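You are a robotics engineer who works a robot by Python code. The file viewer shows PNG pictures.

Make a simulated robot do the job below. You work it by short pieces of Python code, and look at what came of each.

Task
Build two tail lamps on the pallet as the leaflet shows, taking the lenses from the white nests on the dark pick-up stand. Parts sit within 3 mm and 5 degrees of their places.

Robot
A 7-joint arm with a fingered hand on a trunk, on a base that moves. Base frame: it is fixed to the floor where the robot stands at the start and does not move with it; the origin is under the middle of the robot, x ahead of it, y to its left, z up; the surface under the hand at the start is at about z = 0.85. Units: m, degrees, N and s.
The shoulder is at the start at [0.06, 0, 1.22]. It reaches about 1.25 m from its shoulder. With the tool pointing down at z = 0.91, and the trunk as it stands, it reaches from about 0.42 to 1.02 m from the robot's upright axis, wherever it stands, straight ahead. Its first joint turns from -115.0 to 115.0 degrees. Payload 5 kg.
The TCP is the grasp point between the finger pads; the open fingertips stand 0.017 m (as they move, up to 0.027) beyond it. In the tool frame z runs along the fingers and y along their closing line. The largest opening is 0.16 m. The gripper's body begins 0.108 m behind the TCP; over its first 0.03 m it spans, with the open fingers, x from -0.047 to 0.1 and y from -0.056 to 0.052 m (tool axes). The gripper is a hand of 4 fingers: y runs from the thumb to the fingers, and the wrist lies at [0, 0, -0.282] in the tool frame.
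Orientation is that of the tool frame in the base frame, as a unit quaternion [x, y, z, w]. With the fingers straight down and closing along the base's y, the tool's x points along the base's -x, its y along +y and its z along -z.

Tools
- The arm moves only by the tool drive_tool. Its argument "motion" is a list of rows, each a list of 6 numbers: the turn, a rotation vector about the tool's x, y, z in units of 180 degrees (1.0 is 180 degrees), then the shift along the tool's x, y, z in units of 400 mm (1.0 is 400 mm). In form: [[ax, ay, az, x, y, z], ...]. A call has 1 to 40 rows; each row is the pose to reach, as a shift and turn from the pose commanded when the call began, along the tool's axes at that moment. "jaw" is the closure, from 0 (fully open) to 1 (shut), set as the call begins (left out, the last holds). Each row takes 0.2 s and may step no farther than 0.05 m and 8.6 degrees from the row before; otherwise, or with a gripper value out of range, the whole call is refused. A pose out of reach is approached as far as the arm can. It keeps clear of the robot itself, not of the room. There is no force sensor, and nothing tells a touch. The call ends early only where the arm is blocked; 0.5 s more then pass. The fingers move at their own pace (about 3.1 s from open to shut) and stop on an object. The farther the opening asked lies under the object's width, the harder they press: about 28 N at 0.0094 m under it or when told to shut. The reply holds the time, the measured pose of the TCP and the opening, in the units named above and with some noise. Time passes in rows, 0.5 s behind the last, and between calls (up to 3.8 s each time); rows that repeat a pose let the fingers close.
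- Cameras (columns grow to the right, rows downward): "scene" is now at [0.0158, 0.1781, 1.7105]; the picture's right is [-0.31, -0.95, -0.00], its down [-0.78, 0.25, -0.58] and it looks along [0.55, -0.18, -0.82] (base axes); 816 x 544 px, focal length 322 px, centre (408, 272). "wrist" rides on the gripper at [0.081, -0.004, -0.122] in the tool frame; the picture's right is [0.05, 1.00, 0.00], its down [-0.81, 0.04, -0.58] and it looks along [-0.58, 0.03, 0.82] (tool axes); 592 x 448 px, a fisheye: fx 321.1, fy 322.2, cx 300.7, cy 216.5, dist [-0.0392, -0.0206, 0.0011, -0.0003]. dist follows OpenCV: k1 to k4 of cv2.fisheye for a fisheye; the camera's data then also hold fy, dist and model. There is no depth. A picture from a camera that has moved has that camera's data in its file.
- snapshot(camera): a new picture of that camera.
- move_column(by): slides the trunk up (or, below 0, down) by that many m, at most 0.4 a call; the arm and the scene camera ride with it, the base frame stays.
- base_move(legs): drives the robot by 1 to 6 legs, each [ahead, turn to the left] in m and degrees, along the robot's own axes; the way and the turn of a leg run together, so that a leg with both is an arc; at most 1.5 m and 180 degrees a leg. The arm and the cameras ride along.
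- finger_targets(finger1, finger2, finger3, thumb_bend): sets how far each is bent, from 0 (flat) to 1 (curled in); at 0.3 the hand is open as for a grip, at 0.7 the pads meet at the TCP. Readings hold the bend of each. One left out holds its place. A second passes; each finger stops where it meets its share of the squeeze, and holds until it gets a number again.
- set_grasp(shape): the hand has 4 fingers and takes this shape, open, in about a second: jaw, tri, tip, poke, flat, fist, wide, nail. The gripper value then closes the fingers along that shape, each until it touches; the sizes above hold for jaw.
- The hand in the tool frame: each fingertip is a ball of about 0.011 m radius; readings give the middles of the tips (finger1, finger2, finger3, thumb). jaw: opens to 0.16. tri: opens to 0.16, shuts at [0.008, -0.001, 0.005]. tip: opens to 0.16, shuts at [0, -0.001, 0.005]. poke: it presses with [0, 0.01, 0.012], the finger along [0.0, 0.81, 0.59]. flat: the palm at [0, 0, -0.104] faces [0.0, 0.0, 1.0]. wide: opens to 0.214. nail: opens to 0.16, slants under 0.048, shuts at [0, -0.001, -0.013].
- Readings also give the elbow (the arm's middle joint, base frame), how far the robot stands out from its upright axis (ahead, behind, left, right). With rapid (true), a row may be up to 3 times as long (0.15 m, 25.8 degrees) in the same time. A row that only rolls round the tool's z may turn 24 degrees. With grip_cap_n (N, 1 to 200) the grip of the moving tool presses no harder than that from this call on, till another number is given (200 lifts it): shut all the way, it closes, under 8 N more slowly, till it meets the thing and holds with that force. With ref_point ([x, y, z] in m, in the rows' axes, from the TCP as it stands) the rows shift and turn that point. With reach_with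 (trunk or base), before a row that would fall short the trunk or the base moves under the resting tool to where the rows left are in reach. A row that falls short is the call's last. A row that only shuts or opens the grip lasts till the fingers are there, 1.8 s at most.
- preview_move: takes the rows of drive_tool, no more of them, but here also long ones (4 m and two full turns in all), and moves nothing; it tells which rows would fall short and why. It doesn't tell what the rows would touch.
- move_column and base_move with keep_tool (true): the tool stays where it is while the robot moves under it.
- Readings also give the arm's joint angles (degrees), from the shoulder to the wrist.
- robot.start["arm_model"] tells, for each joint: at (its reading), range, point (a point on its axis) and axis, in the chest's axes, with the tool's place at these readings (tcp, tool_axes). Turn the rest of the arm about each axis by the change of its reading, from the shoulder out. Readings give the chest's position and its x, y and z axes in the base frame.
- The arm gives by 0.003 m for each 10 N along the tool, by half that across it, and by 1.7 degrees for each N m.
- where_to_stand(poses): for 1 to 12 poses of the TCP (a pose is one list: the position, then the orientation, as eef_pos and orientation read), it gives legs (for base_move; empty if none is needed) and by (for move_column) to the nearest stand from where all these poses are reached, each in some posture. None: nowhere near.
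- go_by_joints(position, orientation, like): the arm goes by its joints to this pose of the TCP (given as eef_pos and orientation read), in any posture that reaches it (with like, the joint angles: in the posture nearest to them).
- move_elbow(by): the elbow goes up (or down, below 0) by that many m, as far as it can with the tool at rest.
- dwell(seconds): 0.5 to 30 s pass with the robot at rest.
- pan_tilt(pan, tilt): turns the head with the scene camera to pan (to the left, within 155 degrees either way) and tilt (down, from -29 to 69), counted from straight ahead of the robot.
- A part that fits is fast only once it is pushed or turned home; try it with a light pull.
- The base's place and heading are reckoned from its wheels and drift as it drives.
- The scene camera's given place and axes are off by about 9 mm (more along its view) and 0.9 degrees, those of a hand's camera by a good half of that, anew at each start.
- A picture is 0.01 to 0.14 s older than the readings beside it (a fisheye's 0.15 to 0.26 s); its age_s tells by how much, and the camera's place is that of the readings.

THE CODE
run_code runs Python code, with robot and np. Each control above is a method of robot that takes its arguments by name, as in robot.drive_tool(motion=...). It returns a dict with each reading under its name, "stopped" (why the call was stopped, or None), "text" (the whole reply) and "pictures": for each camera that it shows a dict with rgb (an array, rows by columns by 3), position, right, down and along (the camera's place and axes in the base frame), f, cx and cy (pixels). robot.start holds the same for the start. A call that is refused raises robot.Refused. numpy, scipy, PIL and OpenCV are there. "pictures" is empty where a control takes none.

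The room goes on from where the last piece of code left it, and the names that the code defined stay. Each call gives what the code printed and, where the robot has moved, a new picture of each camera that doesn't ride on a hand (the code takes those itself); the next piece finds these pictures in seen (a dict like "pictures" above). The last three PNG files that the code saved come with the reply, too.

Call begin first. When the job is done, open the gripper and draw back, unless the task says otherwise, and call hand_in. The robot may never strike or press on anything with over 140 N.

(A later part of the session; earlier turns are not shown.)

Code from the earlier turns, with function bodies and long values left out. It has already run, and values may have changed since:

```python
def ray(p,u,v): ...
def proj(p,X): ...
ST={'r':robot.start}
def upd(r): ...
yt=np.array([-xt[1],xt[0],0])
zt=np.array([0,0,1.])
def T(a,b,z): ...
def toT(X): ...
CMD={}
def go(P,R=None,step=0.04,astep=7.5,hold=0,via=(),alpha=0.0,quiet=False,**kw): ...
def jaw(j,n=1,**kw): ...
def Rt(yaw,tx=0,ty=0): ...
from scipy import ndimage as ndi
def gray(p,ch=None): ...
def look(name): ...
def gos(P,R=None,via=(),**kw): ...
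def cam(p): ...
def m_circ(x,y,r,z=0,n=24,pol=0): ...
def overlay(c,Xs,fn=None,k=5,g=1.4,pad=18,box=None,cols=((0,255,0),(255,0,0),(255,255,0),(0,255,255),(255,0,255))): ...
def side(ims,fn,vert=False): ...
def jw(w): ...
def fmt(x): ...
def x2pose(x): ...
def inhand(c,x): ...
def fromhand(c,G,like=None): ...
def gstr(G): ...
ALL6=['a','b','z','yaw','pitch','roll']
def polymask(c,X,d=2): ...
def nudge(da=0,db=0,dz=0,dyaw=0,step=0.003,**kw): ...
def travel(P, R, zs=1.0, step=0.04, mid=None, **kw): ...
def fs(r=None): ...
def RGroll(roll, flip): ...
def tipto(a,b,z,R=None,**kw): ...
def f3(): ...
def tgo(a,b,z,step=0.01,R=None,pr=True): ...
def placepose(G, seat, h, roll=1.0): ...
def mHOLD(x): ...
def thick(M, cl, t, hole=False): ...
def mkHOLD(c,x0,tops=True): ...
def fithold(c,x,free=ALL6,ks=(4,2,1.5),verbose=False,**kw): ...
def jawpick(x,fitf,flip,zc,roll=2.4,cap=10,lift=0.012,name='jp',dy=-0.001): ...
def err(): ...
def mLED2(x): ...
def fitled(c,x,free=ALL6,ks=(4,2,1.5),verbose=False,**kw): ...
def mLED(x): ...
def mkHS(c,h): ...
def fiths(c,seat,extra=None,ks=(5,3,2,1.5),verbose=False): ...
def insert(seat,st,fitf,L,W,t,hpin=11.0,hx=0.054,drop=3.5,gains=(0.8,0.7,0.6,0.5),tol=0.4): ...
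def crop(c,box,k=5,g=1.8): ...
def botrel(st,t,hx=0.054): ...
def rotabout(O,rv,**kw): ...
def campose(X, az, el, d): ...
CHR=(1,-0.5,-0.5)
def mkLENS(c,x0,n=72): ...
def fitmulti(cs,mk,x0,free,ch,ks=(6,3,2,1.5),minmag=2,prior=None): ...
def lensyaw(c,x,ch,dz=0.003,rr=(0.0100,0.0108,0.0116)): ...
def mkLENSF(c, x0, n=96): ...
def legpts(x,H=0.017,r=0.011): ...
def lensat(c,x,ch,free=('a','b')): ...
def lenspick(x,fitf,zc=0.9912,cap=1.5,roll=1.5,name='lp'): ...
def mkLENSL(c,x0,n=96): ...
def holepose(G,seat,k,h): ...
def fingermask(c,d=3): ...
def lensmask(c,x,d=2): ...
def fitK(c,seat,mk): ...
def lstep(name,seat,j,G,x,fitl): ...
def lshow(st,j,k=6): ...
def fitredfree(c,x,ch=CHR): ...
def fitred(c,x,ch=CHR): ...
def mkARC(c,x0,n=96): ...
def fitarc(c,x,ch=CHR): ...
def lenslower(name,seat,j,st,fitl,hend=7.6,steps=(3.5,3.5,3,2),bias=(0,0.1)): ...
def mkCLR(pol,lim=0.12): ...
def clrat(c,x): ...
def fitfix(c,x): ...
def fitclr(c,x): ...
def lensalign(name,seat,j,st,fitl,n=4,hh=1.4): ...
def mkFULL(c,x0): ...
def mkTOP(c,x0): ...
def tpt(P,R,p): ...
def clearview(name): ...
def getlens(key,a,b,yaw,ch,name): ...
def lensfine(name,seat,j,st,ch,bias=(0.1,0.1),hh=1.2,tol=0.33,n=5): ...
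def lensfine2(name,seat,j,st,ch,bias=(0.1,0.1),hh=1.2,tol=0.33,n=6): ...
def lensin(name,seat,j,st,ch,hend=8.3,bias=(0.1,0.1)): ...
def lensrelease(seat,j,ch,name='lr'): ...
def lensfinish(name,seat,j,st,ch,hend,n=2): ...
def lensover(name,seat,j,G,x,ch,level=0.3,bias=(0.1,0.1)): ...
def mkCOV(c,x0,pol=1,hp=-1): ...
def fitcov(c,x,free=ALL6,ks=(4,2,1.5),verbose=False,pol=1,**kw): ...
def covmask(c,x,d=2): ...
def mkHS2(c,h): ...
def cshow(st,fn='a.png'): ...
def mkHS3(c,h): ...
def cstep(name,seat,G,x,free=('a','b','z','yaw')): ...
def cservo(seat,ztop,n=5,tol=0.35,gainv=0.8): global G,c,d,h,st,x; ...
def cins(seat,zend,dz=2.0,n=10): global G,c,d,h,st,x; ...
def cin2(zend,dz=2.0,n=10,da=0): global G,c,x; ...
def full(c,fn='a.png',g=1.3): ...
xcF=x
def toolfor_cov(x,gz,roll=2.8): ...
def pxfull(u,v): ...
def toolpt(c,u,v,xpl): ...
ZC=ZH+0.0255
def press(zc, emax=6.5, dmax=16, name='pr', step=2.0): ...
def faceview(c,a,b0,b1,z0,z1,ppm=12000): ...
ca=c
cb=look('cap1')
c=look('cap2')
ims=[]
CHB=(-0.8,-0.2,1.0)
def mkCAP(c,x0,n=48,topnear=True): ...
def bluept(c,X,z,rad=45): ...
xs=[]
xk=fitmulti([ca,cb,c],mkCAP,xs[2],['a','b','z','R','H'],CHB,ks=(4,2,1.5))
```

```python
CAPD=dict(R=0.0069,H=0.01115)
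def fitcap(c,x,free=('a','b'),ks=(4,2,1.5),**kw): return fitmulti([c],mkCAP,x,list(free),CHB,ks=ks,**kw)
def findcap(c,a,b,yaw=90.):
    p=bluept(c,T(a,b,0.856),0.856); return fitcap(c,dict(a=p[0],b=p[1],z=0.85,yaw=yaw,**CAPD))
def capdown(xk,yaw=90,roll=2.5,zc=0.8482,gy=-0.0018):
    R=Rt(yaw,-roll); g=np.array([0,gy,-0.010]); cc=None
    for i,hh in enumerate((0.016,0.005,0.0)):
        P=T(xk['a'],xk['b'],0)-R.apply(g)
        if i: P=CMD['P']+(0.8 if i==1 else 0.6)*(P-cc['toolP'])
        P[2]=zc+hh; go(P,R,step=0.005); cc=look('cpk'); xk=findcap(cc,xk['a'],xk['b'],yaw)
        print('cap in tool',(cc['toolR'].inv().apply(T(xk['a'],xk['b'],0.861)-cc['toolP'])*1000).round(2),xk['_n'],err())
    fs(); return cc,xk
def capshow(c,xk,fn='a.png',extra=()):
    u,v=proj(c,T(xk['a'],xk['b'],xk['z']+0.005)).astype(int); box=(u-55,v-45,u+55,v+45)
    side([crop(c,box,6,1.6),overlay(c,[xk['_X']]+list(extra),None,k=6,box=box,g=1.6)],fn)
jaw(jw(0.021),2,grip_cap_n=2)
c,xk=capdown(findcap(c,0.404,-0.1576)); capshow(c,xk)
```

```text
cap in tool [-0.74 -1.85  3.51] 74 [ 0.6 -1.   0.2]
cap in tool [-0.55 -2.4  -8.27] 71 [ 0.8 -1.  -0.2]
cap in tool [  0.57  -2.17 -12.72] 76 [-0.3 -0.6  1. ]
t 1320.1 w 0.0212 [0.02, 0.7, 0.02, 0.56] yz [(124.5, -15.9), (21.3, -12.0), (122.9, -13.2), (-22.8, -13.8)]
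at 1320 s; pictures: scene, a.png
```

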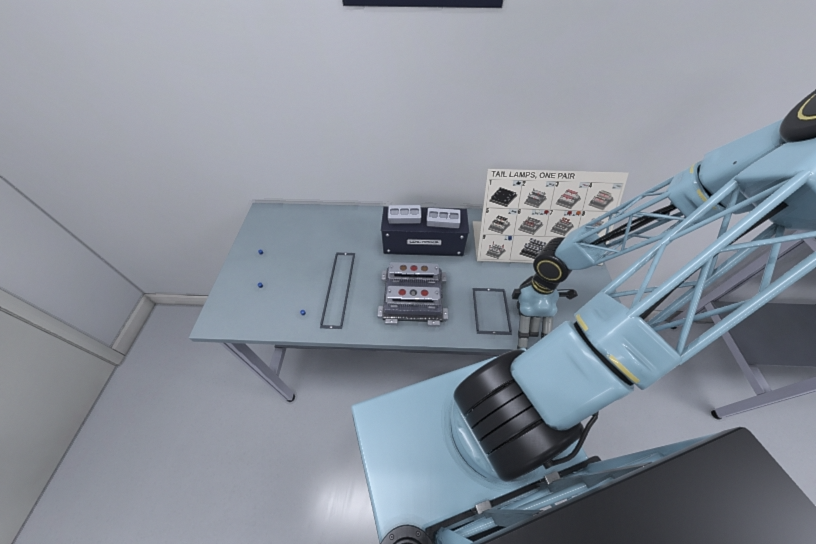

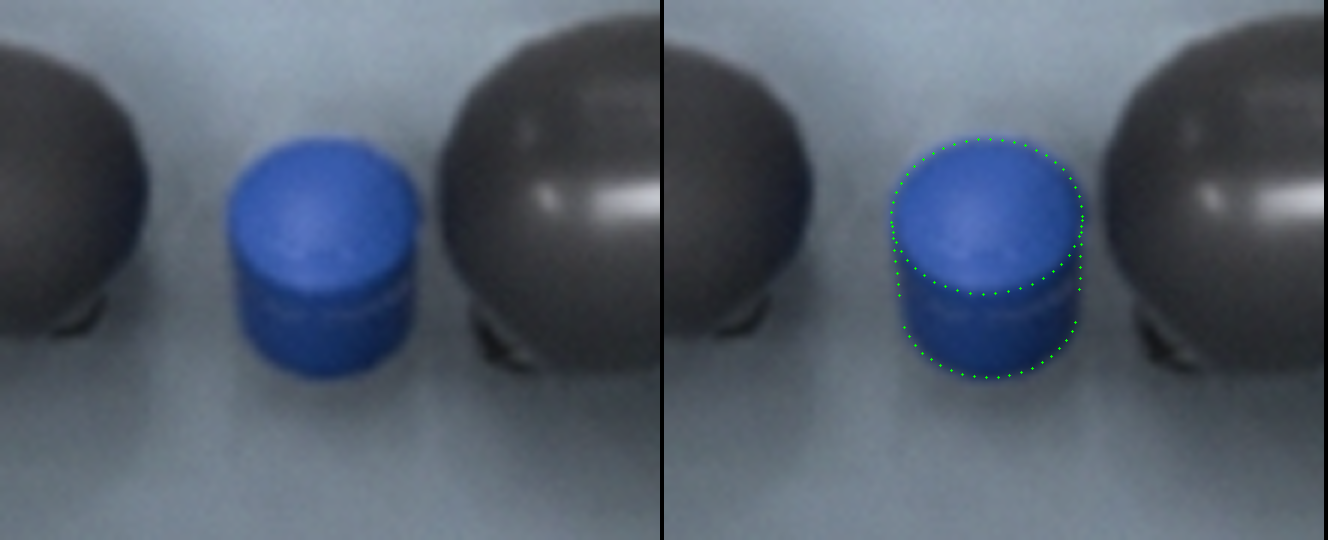

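```python
nudge(0.7,0,-0.4)
c=look('cpk'); xk=findcap(c,xk['a'],xk['b']); G0=inhand(c,xk); print('open',gstr(G0),err())
jaw(1,3,grip_cap_n=2); fs()
c1=look('cpg'); xk1=fitcap(c1,xk,['a','b','pitch','roll']); print('shut',gstr(inhand(c1,xk1)),fmt(xk1)); G=inhand(c1,xk1)
go(CMD['P']+0.012*zt,step=0.003)
c=look('cpl'); xk=fitcap(c,fromhand(c,G,xk1),['a','b','z','pitch','roll'],ks=(6,3,2,1.5)); print('up',gstr(inhand(c,xk)),fmt(xk)); fs()
capshow(c1,xk1); capshow(c,xk,'b.png')
```

```text
open inhand [ 0.74 -2.02 -1.86] ypr [ 0.17 -0.09 -2.45] [-0.2  0.4  1.2]
t 1322.7 w 0.0111 [0.09, 0.73, 0.08, 0.57] yz [(115.9, -7.4), (15.5, -12.0), (116.9, -8.2), (-19.0, -14.3)]
shut inhand [ 0.71 -1.5  -1.99] ypr [ 0.15 -0.69 -2.29] pitch=-0.60 roll=0.20 bias=0.00 a=404.24 b=-157.33 z=850.00 yaw=90.00 R=6.90 H=11.15 | inl 58/80 rms 0.27
up inhand [ 1.48 -1.16 -2.51] ypr [ 0.18 -1.38  0.05] pitch=-1.20 roll=2.69 bias=0.00 a=403.81 b=-158.23 z=862.28 yaw=89.96 R=6.90 H=11.15 | inl 51/77 rms 0.25
t 1324.9 w 0.0108 [0.1, 0.73, 0.1, 0.57] yz [(115.9, -7.4), (15.5, -12.0), (114.6, -7.1), (-19.1, -15.0)]
at 1325 s; pictures: scene, a.png, b.png
```

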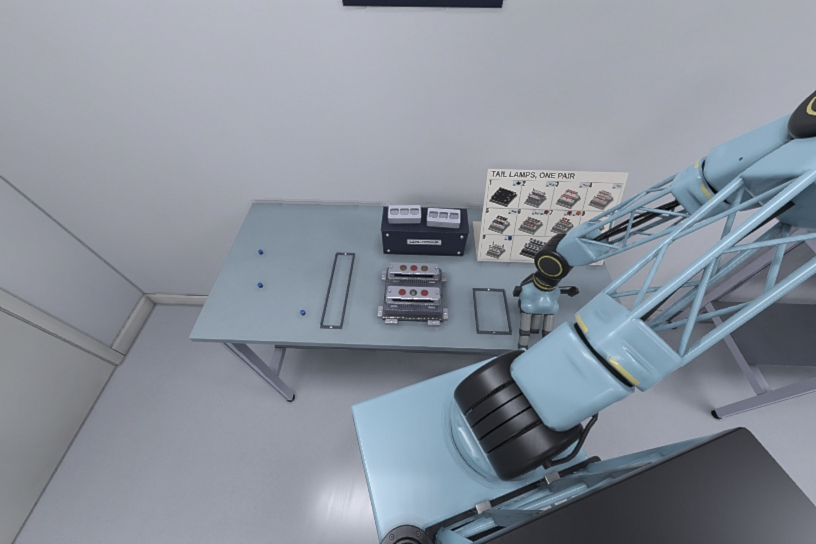

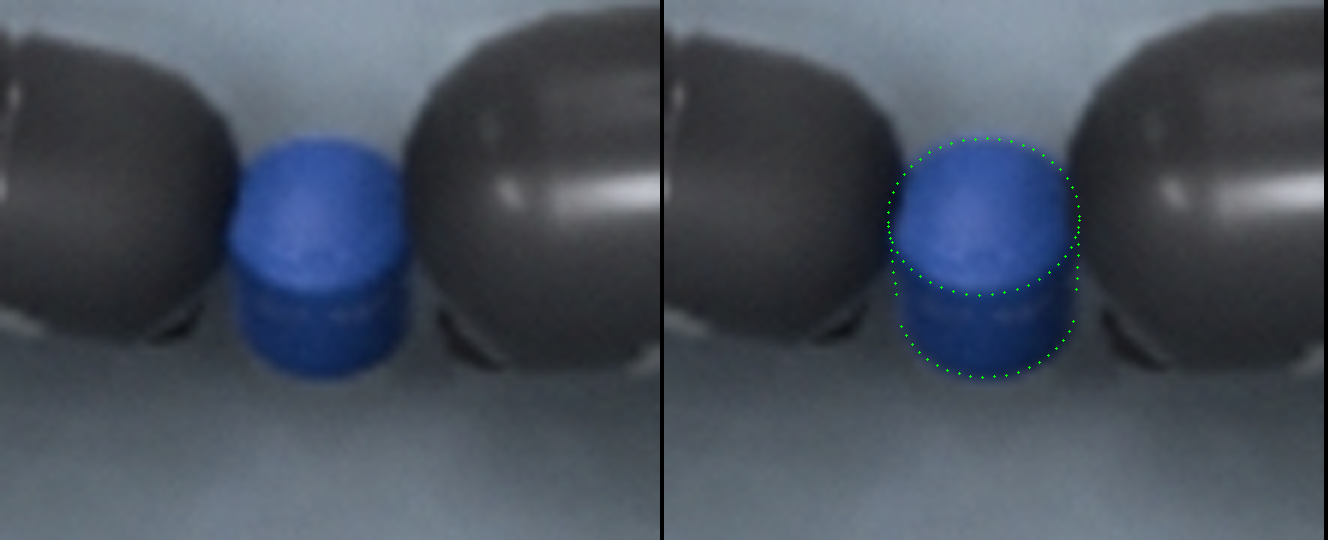

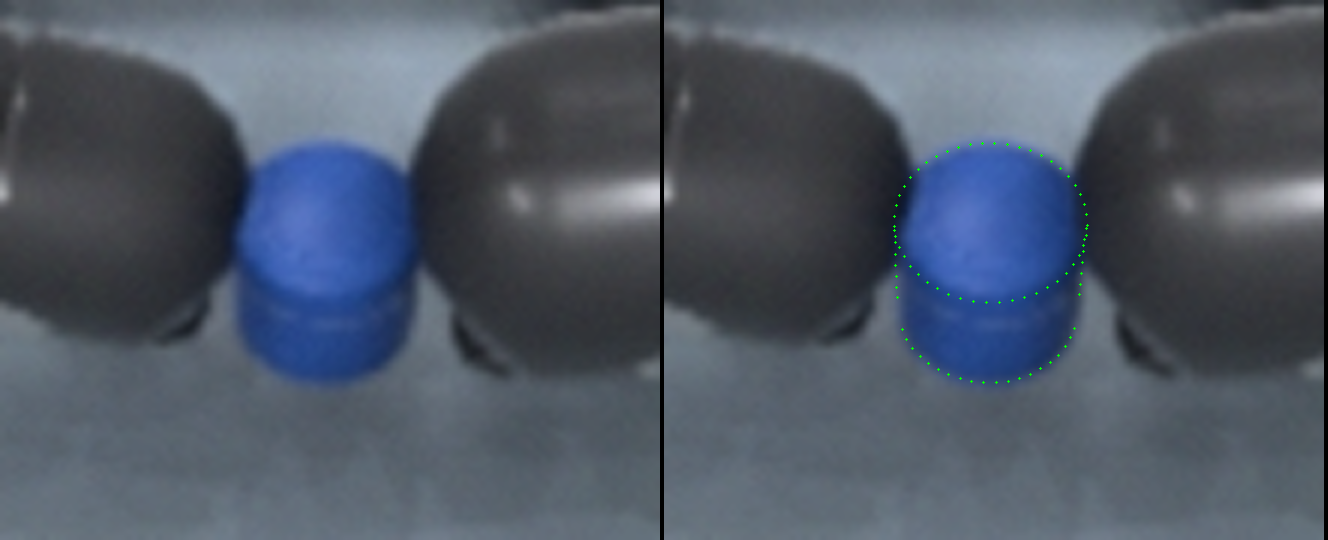

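```python
def capin(name,G,xk,zfix=True):
    # the held cap; its depth along the view is held near the last value
    c=look(name); x0=fromhand(c,G,xk)
    xk=fitcap(c,x0,['a','b','z','pitch','roll'],ks=(4,2,1.5),prior=dict(z=(x0['z'],0.0003)))
    return c,xk,inhand(c,xk)
def capuv(c,xk):
    P,R=x2pose(xk); return np.r_[proj(c,P),proj(c,P+R.apply([0,0,xk['H']]))].round(2)
print(capuv(c1,xk1))
go(CMD['P']-0.008*zt,step=0.003)
for i in range(3):
    c,xk,G=capin('cpl',G,xk); print(gstr(G),capuv(c,xk),xk['_n'],end=' '); fs()
    upd(robot.dwell(seconds=3))
c,xk,G=capin('cpl',G,xk); print(gstr(G),capuv(c,xk),xk['_n'],end=' '); fs(); capshow(c,xk)
```

```text
[294.69 210.52 295.23 224.72]
inhand [ 1.06 -1.03 -2.03] ypr [ 0.19 -1.58  0.79] [295.75 209.98 294.99 223.79] 53 t 1326.4 w 0.0108 [0.1, 0.73, 0.1, 0.57] yz [(115.9, -7.4), (15.5, -12.0), (114.6, -7.1), (-19.1, -15.0)]
inhand [ 1.33 -1.16 -2.17] ypr [ 0.14 -0.37 -0.04] [295.49 209.66 295.06 223.93] 56 t 1329.9 w 0.0108 [0.1, 0.73, 0.1, 0.57] yz [(115.9, -7.4), (15.5, -12.0), (114.6, -7.1), (-19.1, -15.0)]
inhand [ 1.29 -1.19 -2.23] ypr [ 0.16 -0.8   0.18] [295.43 209.8  294.9  223.92] 52 t 1333.4 w 0.0108 [0.1, 0.73, 0.1, 0.57] yz [(115.9, -7.4), (15.5, -12.0), (114.6, -7.1), (-19.1, -15.0)]
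inhand [ 1.28 -1.17 -2.26] ypr [ 0.19 -1.47  0.25] [295.45 209.85 294.91 223.73] 52 t 1336.9 w 0.0108 [0.1, 0.73, 0.1, 0.57] yz [(115.9, -7.4), (15.5, -12.0), (114.6, -7.1), (-19.1, -15.0)]
at 1337 s; pictures: scene, a.png
```

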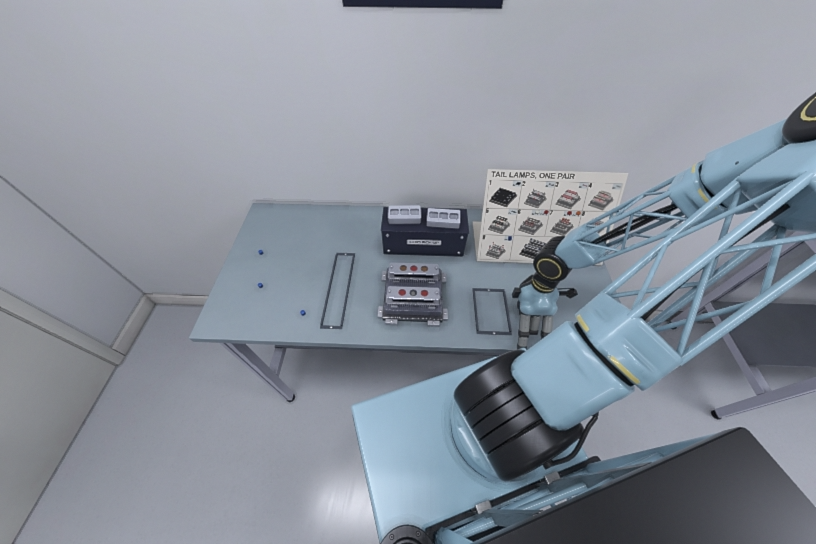

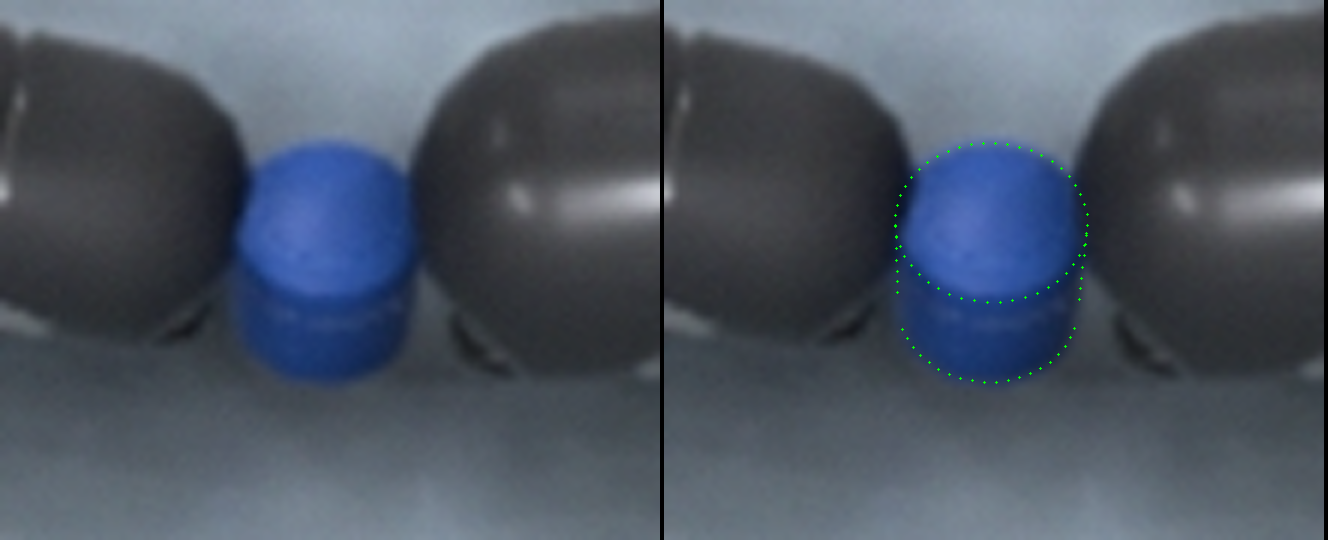

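```python
G=(np.array([0.0009,-0.00115,-0.0018]),G[1]); GC=G
def capgo(a,b,zb,G,roll=2.2,zs=0.975,step=0.025):
    R=Rt(90,-roll); P=T(a,b,zb)-R.apply(G[0]); travel(P,R,zs=zs,step=step)
def capmask(c,xk,d=3):
    P,R=x2pose(xk); return polymask(c,P+R.apply(np.vstack([m_circ(0,0,xk['R'],z,24)[:,:3] for z in(0,0.013)])),d)
def capstep(name,xc,s,G,xk,extra=None):
    c=look(name); x0=fromhand(c,G,xk)
    xk=fitcap(c,x0,['a','b','z','pitch','roll'],ks=(4,2,1.5),prior=dict(z=(x0['z'],0.00005)))
    m=fingermask(c)|capmask(c,xk)
    if extra is not None: m|=extra(c)
    xc=fitcov(c,dict(xc,pitch=0,roll=0),ALL6,ks=(6,4,2,1.5),masks=[m],prior=dict(pitch=(0,0.3),roll=(0,0.3)))
    P,R=x2pose(xc); sg=s*np.sign(R.apply([1,0,0])@yt); S=P+R.apply([sg*0.068,0,0])
    d=toT(x2pose(xk)[0]-S)*1000
    print('cap-stud',d.round(2),'tilt %.1f %.1f'%(xk['pitch'],xk['roll']),gstr(inhand(c,xk)),capuv(c,xk),xk['_n'],xc['_n'],'w',ST['r']['width'],err())
    return c,xk,xc,S,d
def capshow2(cs,fn='a.png'):
    c,xk,xc,S,d=cs
    mk=np.vstack([S+m_circ(0,0,r,z,16)[:,:3] for r,z in((0.0026,0),(0.0013,0.0075))])
    capshow(c,xk,fn,extra=[xc['_X'],mk])
capgo(0.5243,0.1065,ZC+0.024,G)
cs=capstep('k1a',xcF,-1,G,xk); capshow2(cs); full(cs[0],'b.png')
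```

```text
cap-stud [ 0.3  -0.12 24.59] tilt -3.9 2.1 inhand [ 0.77 -1.34 -1.81] ypr [ 0.27 -3.68 -0.12] [295.04 210.22 294.68 223.23] 47 190 w 0.0108 [-0.9  0.7  1.9]
at 1341 s; pictures: scene, a.png, b.png
```

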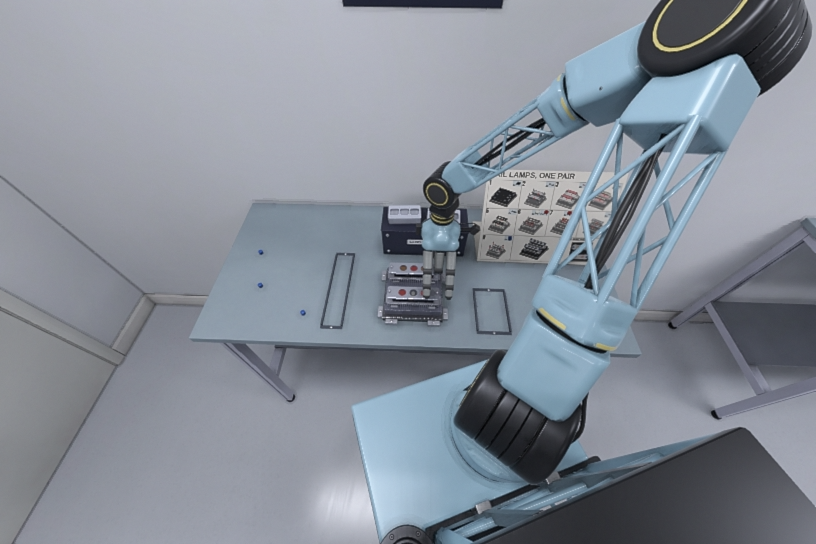

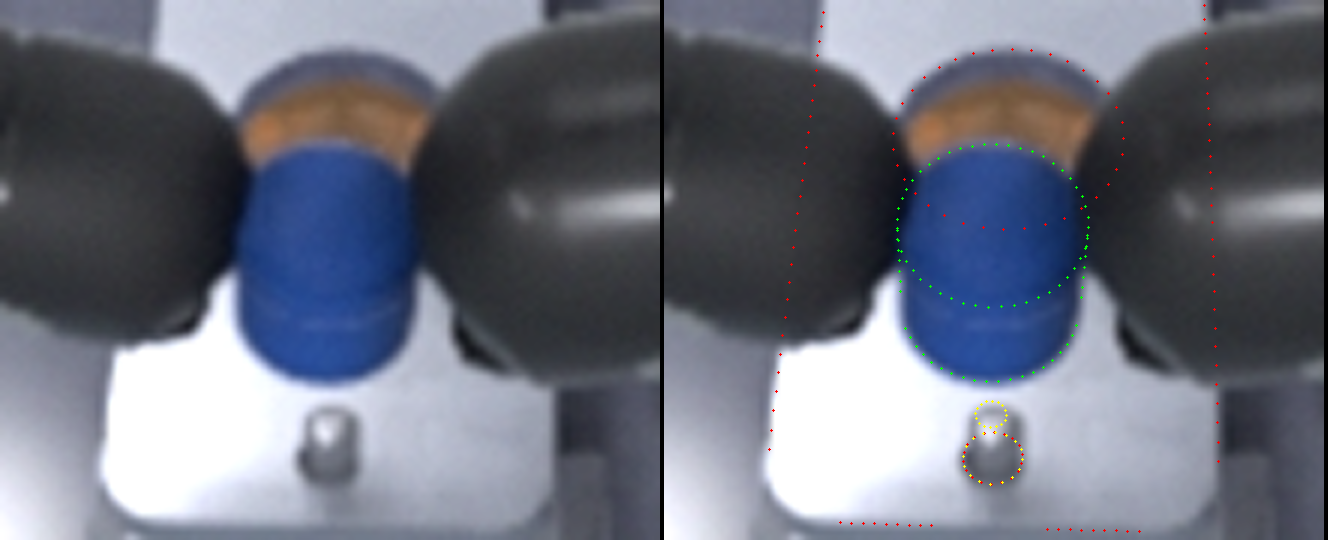

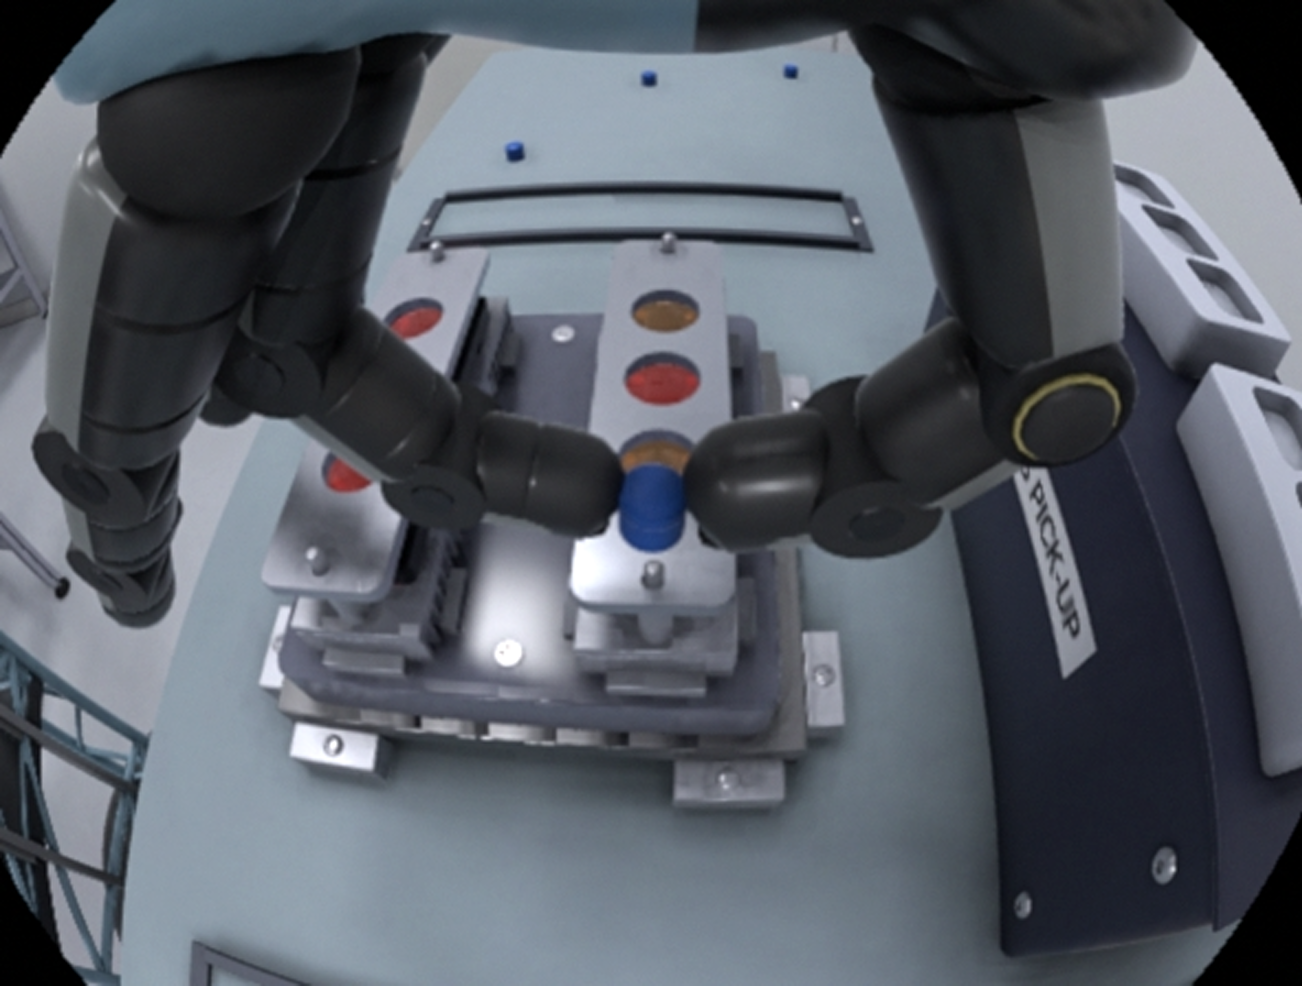

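```python
def mkCAPS(c,x0): return mkCAP(c,x0,topnear=False)
def fitcap(c,x,free=('a','b'),ks=(4,2,1.5),sil=True,**kw): return fitmulti([c],mkCAPS if sil else mkCAP,x,list(free),CHB,ks=ks,**kw)
def capservo(xc,s,zb=9.5,n=5,tol=0.35):
    global cs
    for i in range(n):
        d=cs[4]
        if np.abs(d[:2]).max()<tol and abs(d[2]-zb)<0.9: break
        nudge(-0.8*d[0],-0.8*d[1],zb-d[2] if abs(zb-d[2])>0.5 else 0,step=0.004)
        cs=capstep('kS',xc,s,G,xk)
capservo(xcF,-1); capshow2(cs)
```

```text
cap-stud [ 0.34 -0.85  7.6 ] tilt 1.9 7.8 inhand [ 1.59 -0.85 -1.79] ypr [0.05 2.09 5.54] [296.19 208.76 293.26 223.65] 45 191 w 0.0108 [-0.3 -1.   0.1]
cap-stud [0.17 0.1  9.29] tilt 2.1 9.3 inhand [ 1.57 -0.68 -1.78] ypr [0.04 2.23 7.02] [296.57 208.8  292.99 223.66] 37 190 w 0.0108 [ 1.  -0.   1.2]
at 1344 s; pictures: scene, a.png
```

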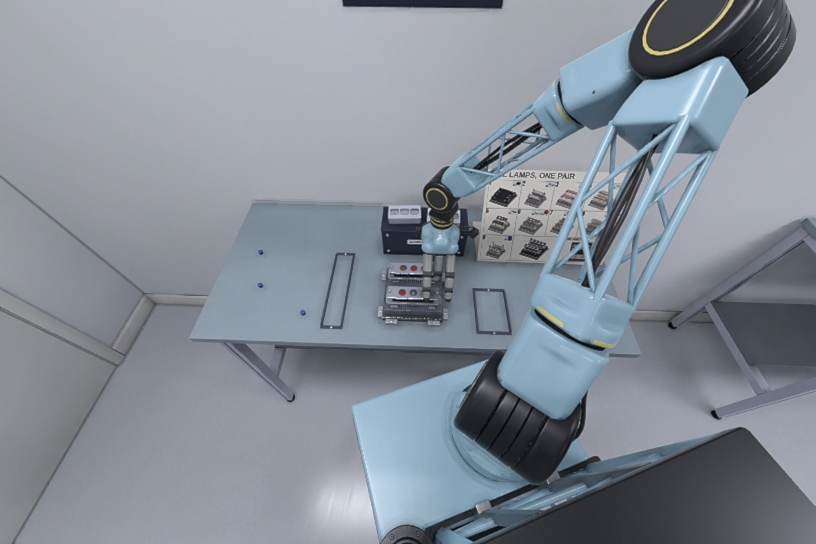

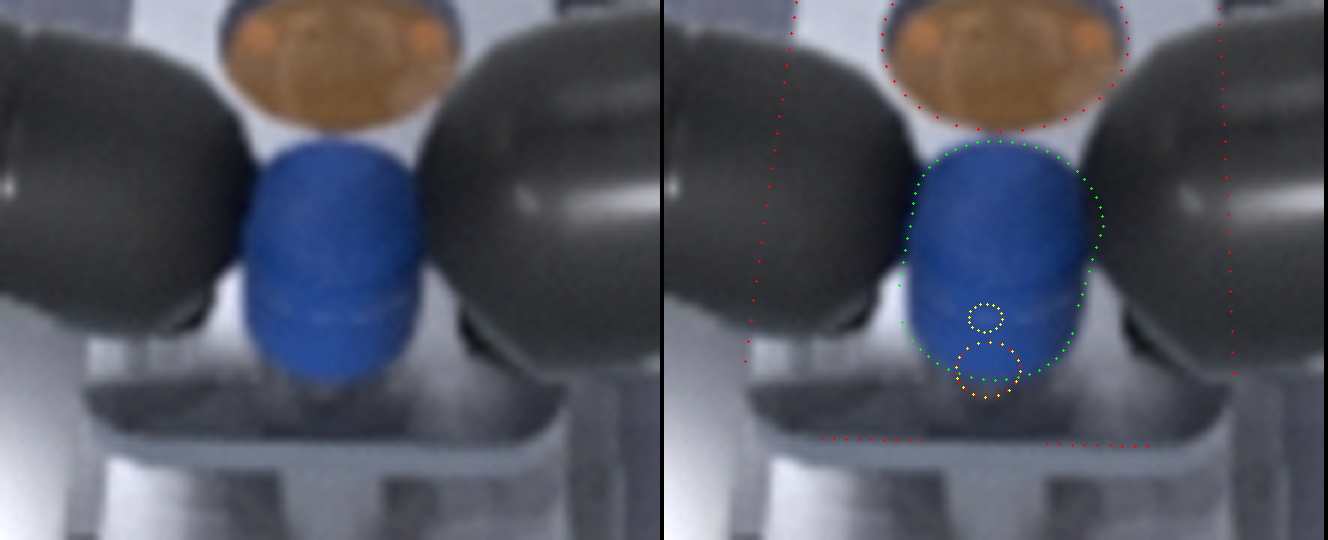

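```python
def mkCAPS(c,x0,n=72):
    P,R=x2pose(x0); cl=R.inv().apply(c['position']-P); u=cl[:2]/np.linalg.norm(cl[:2])
    C=m_circ(0,0,1,0,n,1); dn=C[:,3:5]@u; Tp=C[dn<-0.68]; Bt=C[dn>0.05]; t=np.array([-u[1],u[0]])
    def f(x):
        A=Tp.copy(); A[:,:2]*=x['R']; A[:,2]=x['H']; B=Bt.copy(); B[:,:2]*=x['R']
        S=np.array([[s*t[0]*x['R'],s*t[1]*x['R'],z*x['H'],s*t[0],s*t[1],0,1] for s in(1,-1) for z in np.linspace(0.05,0.35,4)])
        return np.vstack([A,B,S])
    return f
for nm in('cpk','cpg','cpl','k1a','kS'):
    cc=cam(nm); x0=fromhand(cc,G,xk)
    xx=fitcap(cc,x0,['a','b','z','pitch','roll','R'],prior=dict(z=(x0['z'],0.00005),pitch=(x0['pitch'],3),roll=(x0['roll'],3)))
    print(nm,gstr(inhand(cc,xx)),'R %.2f'%(xx['R']*1e3),capuv(cc,xx),xx['_n'],xx['_N'])
capshow(cc,xx)
```

```text
cpk inhand [ 0.65 -2.01 -1.84] ypr [ 0.15 -0.63 -1.96] R 6.93 [293.6  210.39 293.92 224.58] 62 64
cpg inhand [ 0.59 -1.56 -1.82] ypr [ 0.13 -0.12 -3.19] R 6.96 [294.57 210.53 295.49 224.92] 58 65
cpl inhand [ 0.92 -1.14 -1.8 ] ypr [ 0.19 -1.58  0.87] R 6.98 [295.51 209.96 294.7  223.73] 59 63
k1a inhand [ 0.97 -1.52 -1.82] ypr [ 0.15 -0.6  -2.44] R 6.95 [294.69 209.84 295.29 224.03] 53 63
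kS inhand [ 1.48 -1.42 -1.82] ypr [ 0.1   0.63 -1.46] R 6.88 [294.95 208.92 295.1  223.52] 44 65
at 1344 s; pictures: a.png
```

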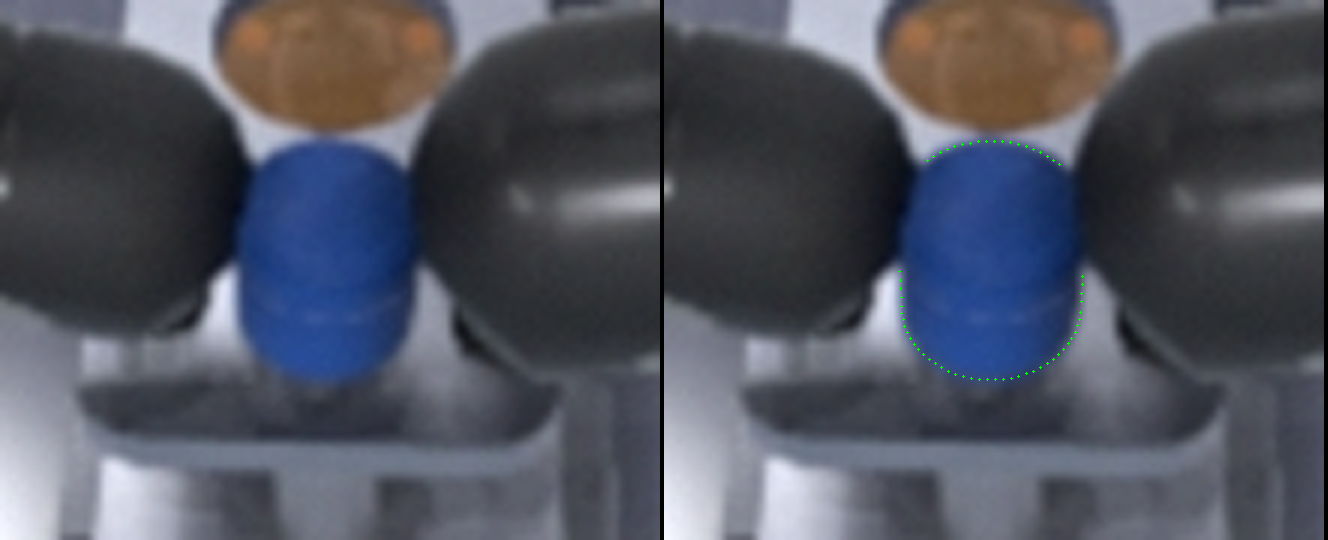

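```python
def capstep(name,xc,s,G,xk,extra=None):
    c=look(name); x0=fromhand(c,G,xk)
    xk=fitcap(c,x0,['a','b','z','pitch','roll'],ks=(5,3,2,1.5),prior=dict(z=(x0['z'],0.00005),pitch=(x0['pitch'],2),roll=(x0['roll'],2)))
    m=fingermask(c)|capmask(c,xk)
    if extra is not None: m|=extra(c)
    xc=fitcov(c,dict(xc,pitch=0,roll=0),ALL6,ks=(6,4,2,1.5),masks=[m],prior=dict(pitch=(0,0.3),roll=(0,0.3)))
    P,R=x2pose(xc); sg=s*np.sign(R.apply([1,0,0])@yt); S=P+R.apply([sg*0.068,0,0])
    d=toT(x2pose(xk)[0]-S)*1000
    print('cap-stud',d.round(2),'tilt %.1f %.1f'%(xk['pitch'],xk['roll']),(inhand(c,xk)[0]*1000).round(2),capuv(c,xk),xk['_n'],xc['_n'],'w',ST['r']['width'],err())
    return c,xk,xc,S,d
CAPD['R']=0.00693; xk=dict(xk,**CAPD)
G=(np.array([0.001,-0.0014,-0.00125]),RGroll(-2.0,False) if False else inhand(cc,xx)[1])
cs=capstep('kS',xcF,-1,G,xk); capservo(xcF,-1,zb=8.5); capshow2(cs)
```

```text
cap-stud [0.44 0.69 8.63] tilt 1.0 5.5 [ 1.06 -0.98 -1.24] [295.88 209.04 293.98 223.62] 45 192 w 0.0108 [ 1.  -0.   1.2]
cap-stud [ 0.92 -0.34  8.68] tilt -0.9 1.0 [ 0.93 -1.41 -1.25] [294.94 209.24 295.05 223.27] 48 206 w 0.0108 [ 1.2 -0.3  0.5]
cap-stud [-0.06 -0.37  8.44] tilt -0.7 1.6 [ 0.92 -1.28 -1.25] [295.23 209.26 295.08 223.37] 52 197 w 0.0108 [ 1.4 -0.6  0.2]
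cap-stud [-0.41  0.54  9.61] tilt 1.1 8.2 [ 0.92 -0.77 -1.23] [296.32 209.3  293.24 223.85] 39 196 w 0.0108 [ 0.6 -0.5  0.8]
cap-stud [ 0.27 -0.55  8.38] tilt 1.0 1.4 [ 1.06 -1.36 -1.26] [295.06 209.01 294.97 223.7 ] 55 186 w 0.0108 [ 0.4 -0.6  0.8]
cap-stud [-0.85  0.43  8.08] tilt 0.1 1.5 [ 1.08 -1.32 -1.25] [295.15 208.97 294.98 223.35] 46 196 w 0.0108 [ 0.6 -0.5  0.8]
at 1349 s; pictures: scene, a.png
```

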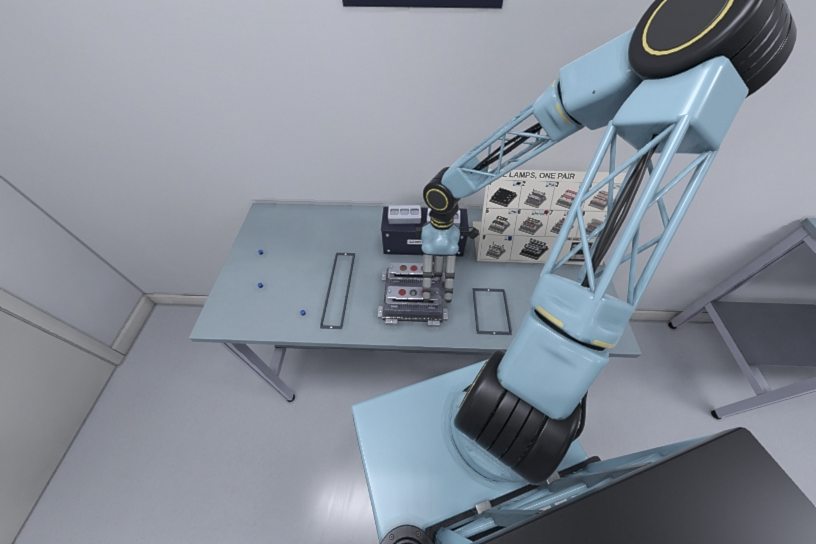

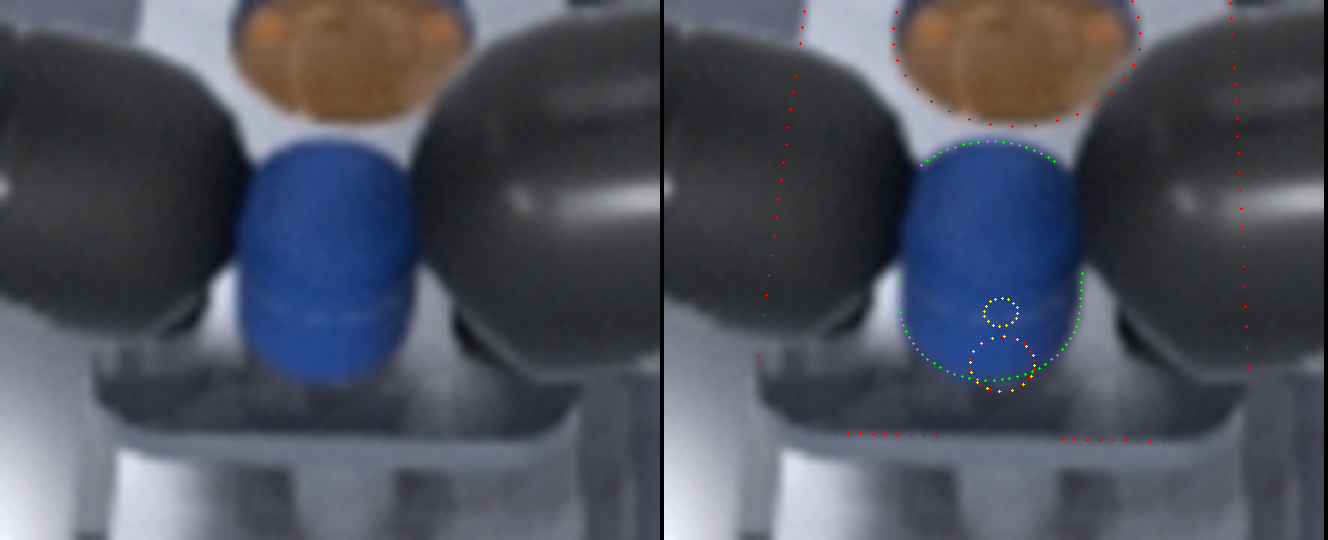

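```python
def capstep(name,xc,s,G,xk,extra=None):
    c=look(name); x0=fromhand(c,G,xk)
    xk=fitcap(c,x0,['a','b'],ks=(5,3,2)); 
    xt_=fitcap(c,xk,['a','b','pitch','roll'],ks=(2,1.5))
    if xt_['_n']>xk['_n']+5: xk=xt_
    m=fingermask(c)|capmask(c,xk)
    if extra is not None: m|=extra(c)
    xc=fitcov(c,dict(xc,pitch=0,roll=0),ALL6,ks=(6,4,2,1.5),masks=[m],prior=dict(pitch=(0,0.3),roll=(0,0.3)))
    P,R=x2pose(xc); sg=s*np.sign(R.apply([1,0,0])@yt); S=P+R.apply([sg*0.068,0,0])
    d=toT(x2pose(xk)[0]-S)*1000
    print('cap-stud',d.round(2),'tilt %.1f %.1f'%(xk['pitch'],xk['roll']),(inhand(c,xk)[0]*1000).round(2),capuv(c,xk),xk['_n'],xc['_n'],'w',ST['r']['width'],err())
    return c,xk,xc,S,d
def capins(xc,s,zend=2.0,dz=1.3,n=8,lim=1.6):
    global cs
    uv0=capuv(*cs[:2])
    for i in range(n):
        d=cs[4]
        if d[2]<zend+0.5: break
        k=0.6 if d[2]>6.5 else 0.3
        nudge(-k*d[0],-k*d[1],-dz,step=0.001); cs=capstep('kI',xc,s,G,xk)
        if np.abs(capuv(*cs[:2])-uv0)[[1,3]].max()>lim: print('moved'); break
nudge(0.6,-0.3,0); cs=capstep('kS',xcF,-1,G,xk)
capins(xcF,-1); capshow2(cs)
```

```text
cap-stud [0.44 0.59 7.7 ] tilt 0.5 0.9 [ 1.07 -1.42 -1.25] [294.94 208.98 295.09 223.5 ] 42 203 w 0.0108 [1.2 0.1 0.1]
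cap-stud [ 0.45 -0.72  7.18] tilt 0.4 0.8 [ 1.06 -1.31 -1.25] [295.18 209.   295.35 223.53] 50 193 w 0.0108 [ 1.1 -0.3  1.8]
cap-stud [-0.31 -0.82  5.99] tilt 0.3 0.9 [ 1.09 -1.33 -1.25] [295.14 208.96 295.31 223.48] 49 191 w 0.0108 [-0.3 -0.8  0.1]
cap-stud [ 0.42 -0.7   4.5 ] tilt 0.4 0.8 [ 1.15 -1.35 -1.25] [295.09 208.84 295.26 223.36] 52 201 w 0.0108 [ 1.7 -2.2  0.8]
cap-stud [-0.17  0.47  2.86] tilt 0.5 0.8 [ 0.85 -1.4  -1.25] [294.97 209.38 295.13 223.92] 53 194 w 0.0108 [ 1.6 -0.7  0.6]
cap-stud [-0.22  0.29  1.92] tilt 0.4 0.9 [ 0.83 -1.19 -1.24] [295.42 209.43 295.61 223.97] 53 198 w 0.0108 [-0.3 -0.3  0.8]
at 1356 s; pictures: scene, a.png
```

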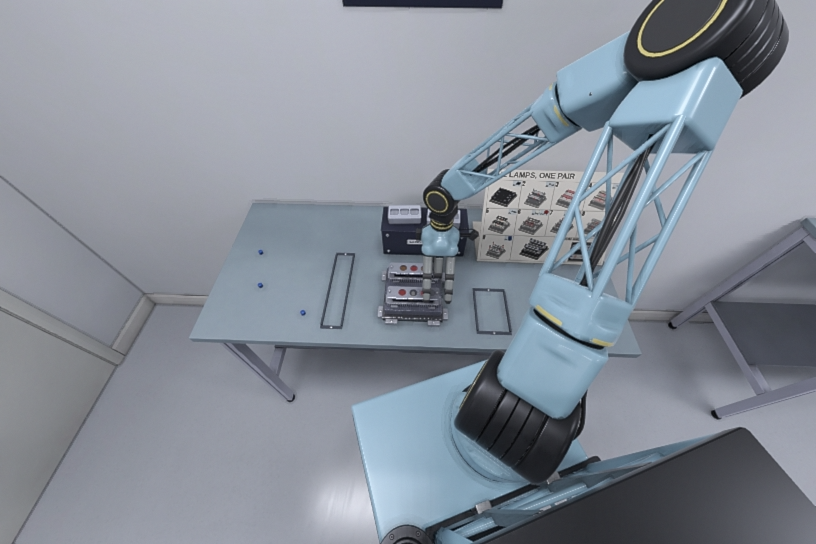

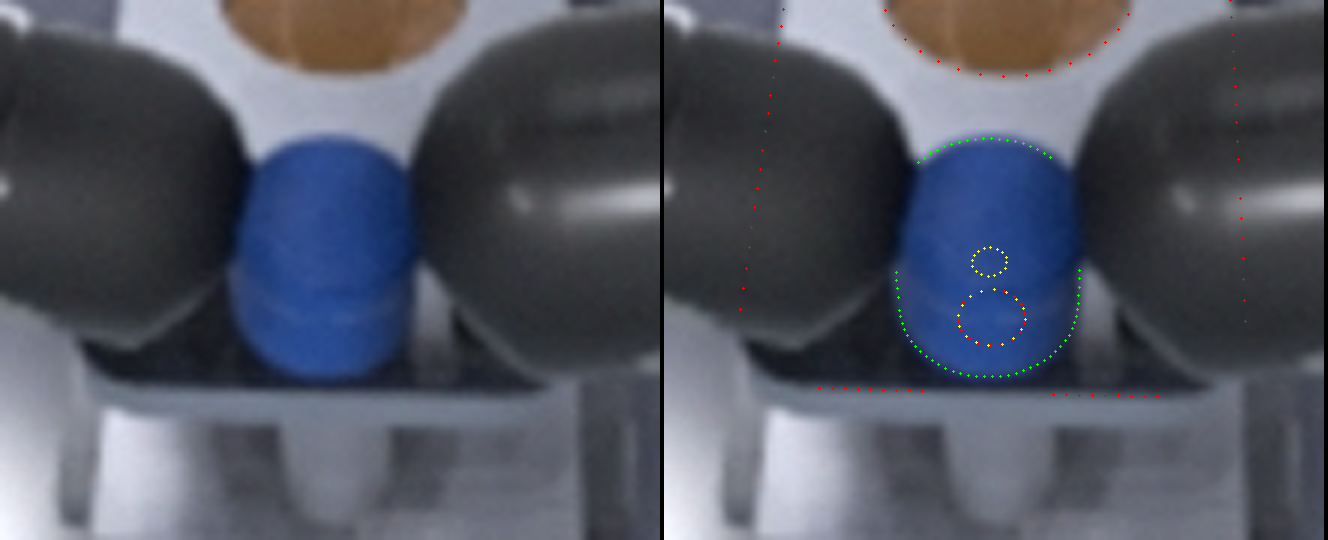

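```python
def capheight(c,xc,s,h0=0.001,show=None):
    # cap on its stud: a,b from the cover's hole, height free
    S0=T(xc['a'],xc['b']+s*0.068,xc['z']); x0=dict(a=xc['a'],b=xc['b']+s*0.068,z=xc['z']+h0,yaw=90.,pitch=0,roll=0,**CAPD)
    m=fingermask(c)|capmask(c,x0,4)
    xc=fitcov(c,dict(xc,pitch=0,roll=0),ALL6,ks=(6,4,2,1.5),masks=[m],prior=dict(pitch=(0,0.3),roll=(0,0.3)))
    P,R=x2pose(xc); sg=s*np.sign(R.apply([1,0,0])@yt); S=toT(P+R.apply([sg*0.068,0,0]))
    xk=fitcap(c,dict(x0,a=S[0],b=S[1],z=S[2]+h0),['a','z'],ks=(5,3,2,1.5))
    print('gap %.2f  da %.2f'%((xk['z']-S[2])*1000,(xk['a']-S[0])*1000),xk['_n'],xc['_n'])
    if show: capshow(c,xk,show,extra=[xc['_X']])
    return xk
jaw(jw(0.022),3); fs()
c=look('kR'); capheight(c,xcF,-1,show='a.png')
go(CMD['P']+0.022*zt,step=0.004)
c=look('kR2'); capheight(c,xcF,-1,show='b.png');
```

```text
t 1357.8 w 0.0216 [0.01, 0.7, 0.01, 0.55] yz [(125.2, -15.2), (22.8, -11.8), (125.7, -15.3), (-24.1, -14.0)]
gap 0.16  da 0.23 45 209
gap -0.16  da 0.08 43 202
at 1360 s; pictures: scene, a.png, b.png
```

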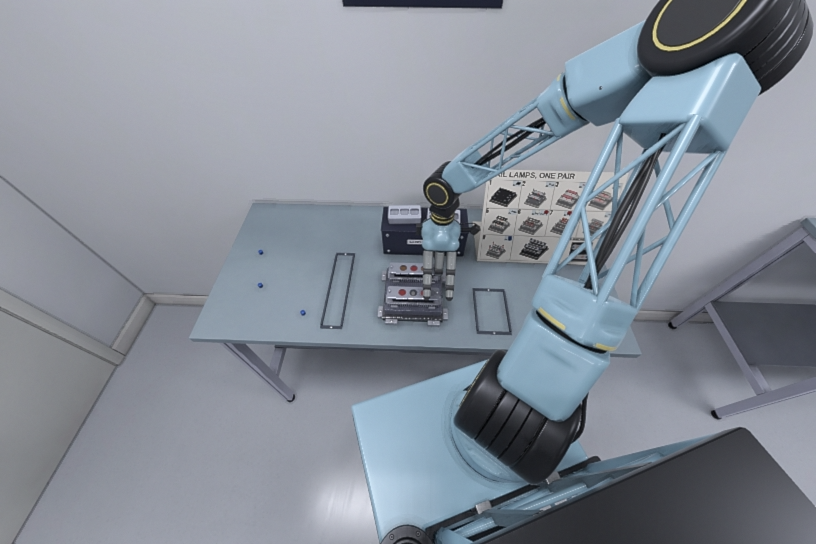

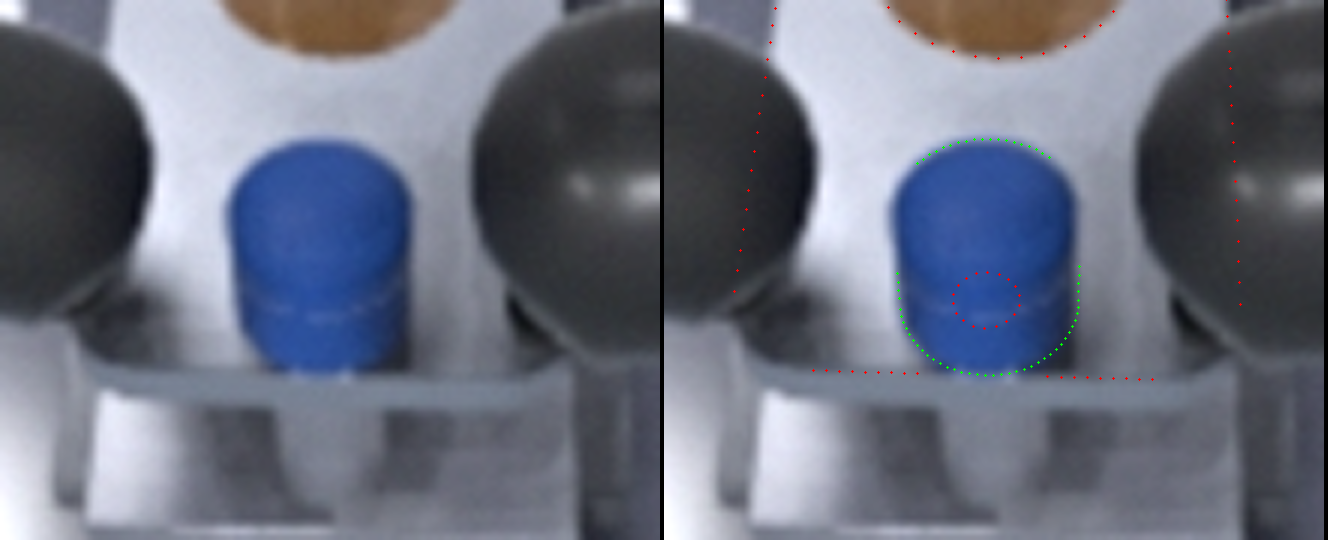

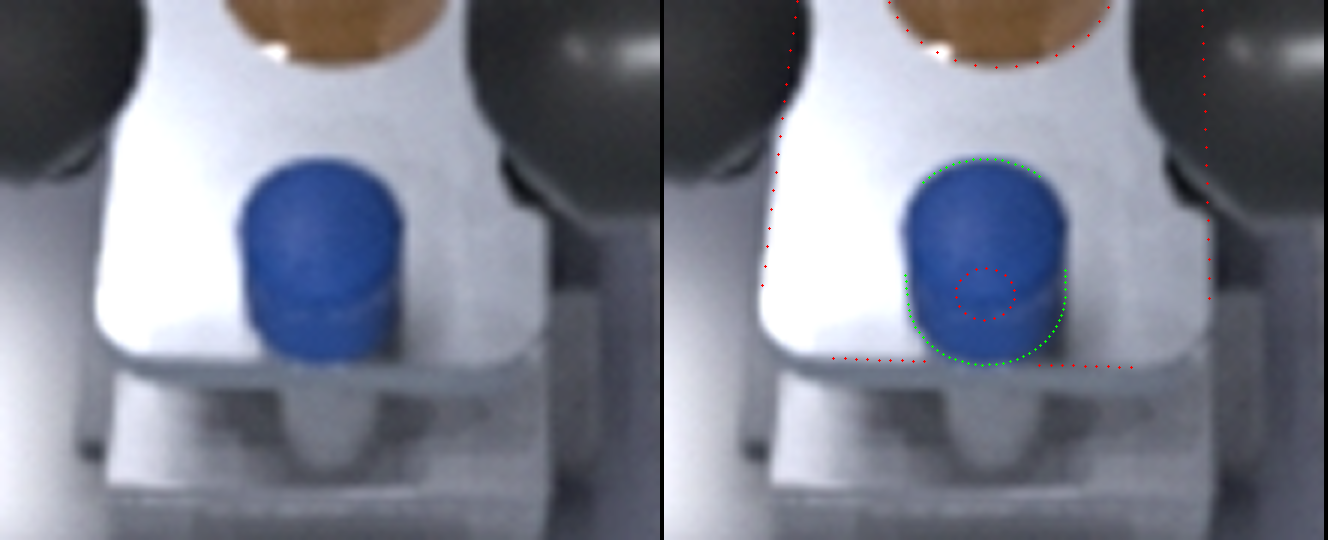

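```python
jaw(jw(0.022),1,grip_cap_n=2)
travel(T(0.403-0.0018,0.507,0.885),Rt(90,-2.5),zs=0.985)
c=look('cp2a'); xk=findcap(c,0.403,0.507); print(fmt(xk))
c,xk=capdown(xk,gy=-0.0015); capshow(c,xk); full(c,'b.png')
```

```text
pitch=0.00 roll=0.00 bias=0.00 a=403.22 b=508.34 z=850.00 yaw=90.00 R=6.93 H=11.15 | inl 58/62 rms 0.22
cap in tool [-0.28 -1.81  3.  ] 60 [-0.3 -0.7 -0.2]
cap in tool [-0.54 -1.37 -7.76] 60 [ 0.2 -0.4  0.6]
cap in tool [ -0.06  -0.61 -12.09] 56 [0.2 1.  0.6]
t 1369.1 w 0.0222 [0.01, 0.7, 0.01, 0.55] yz [(125.2, -15.2), (22.8, -11.8), (125.7, -15.3), (-24.1, -14.0)]
at 1369 s; pictures: scene, a.png, b.png
```

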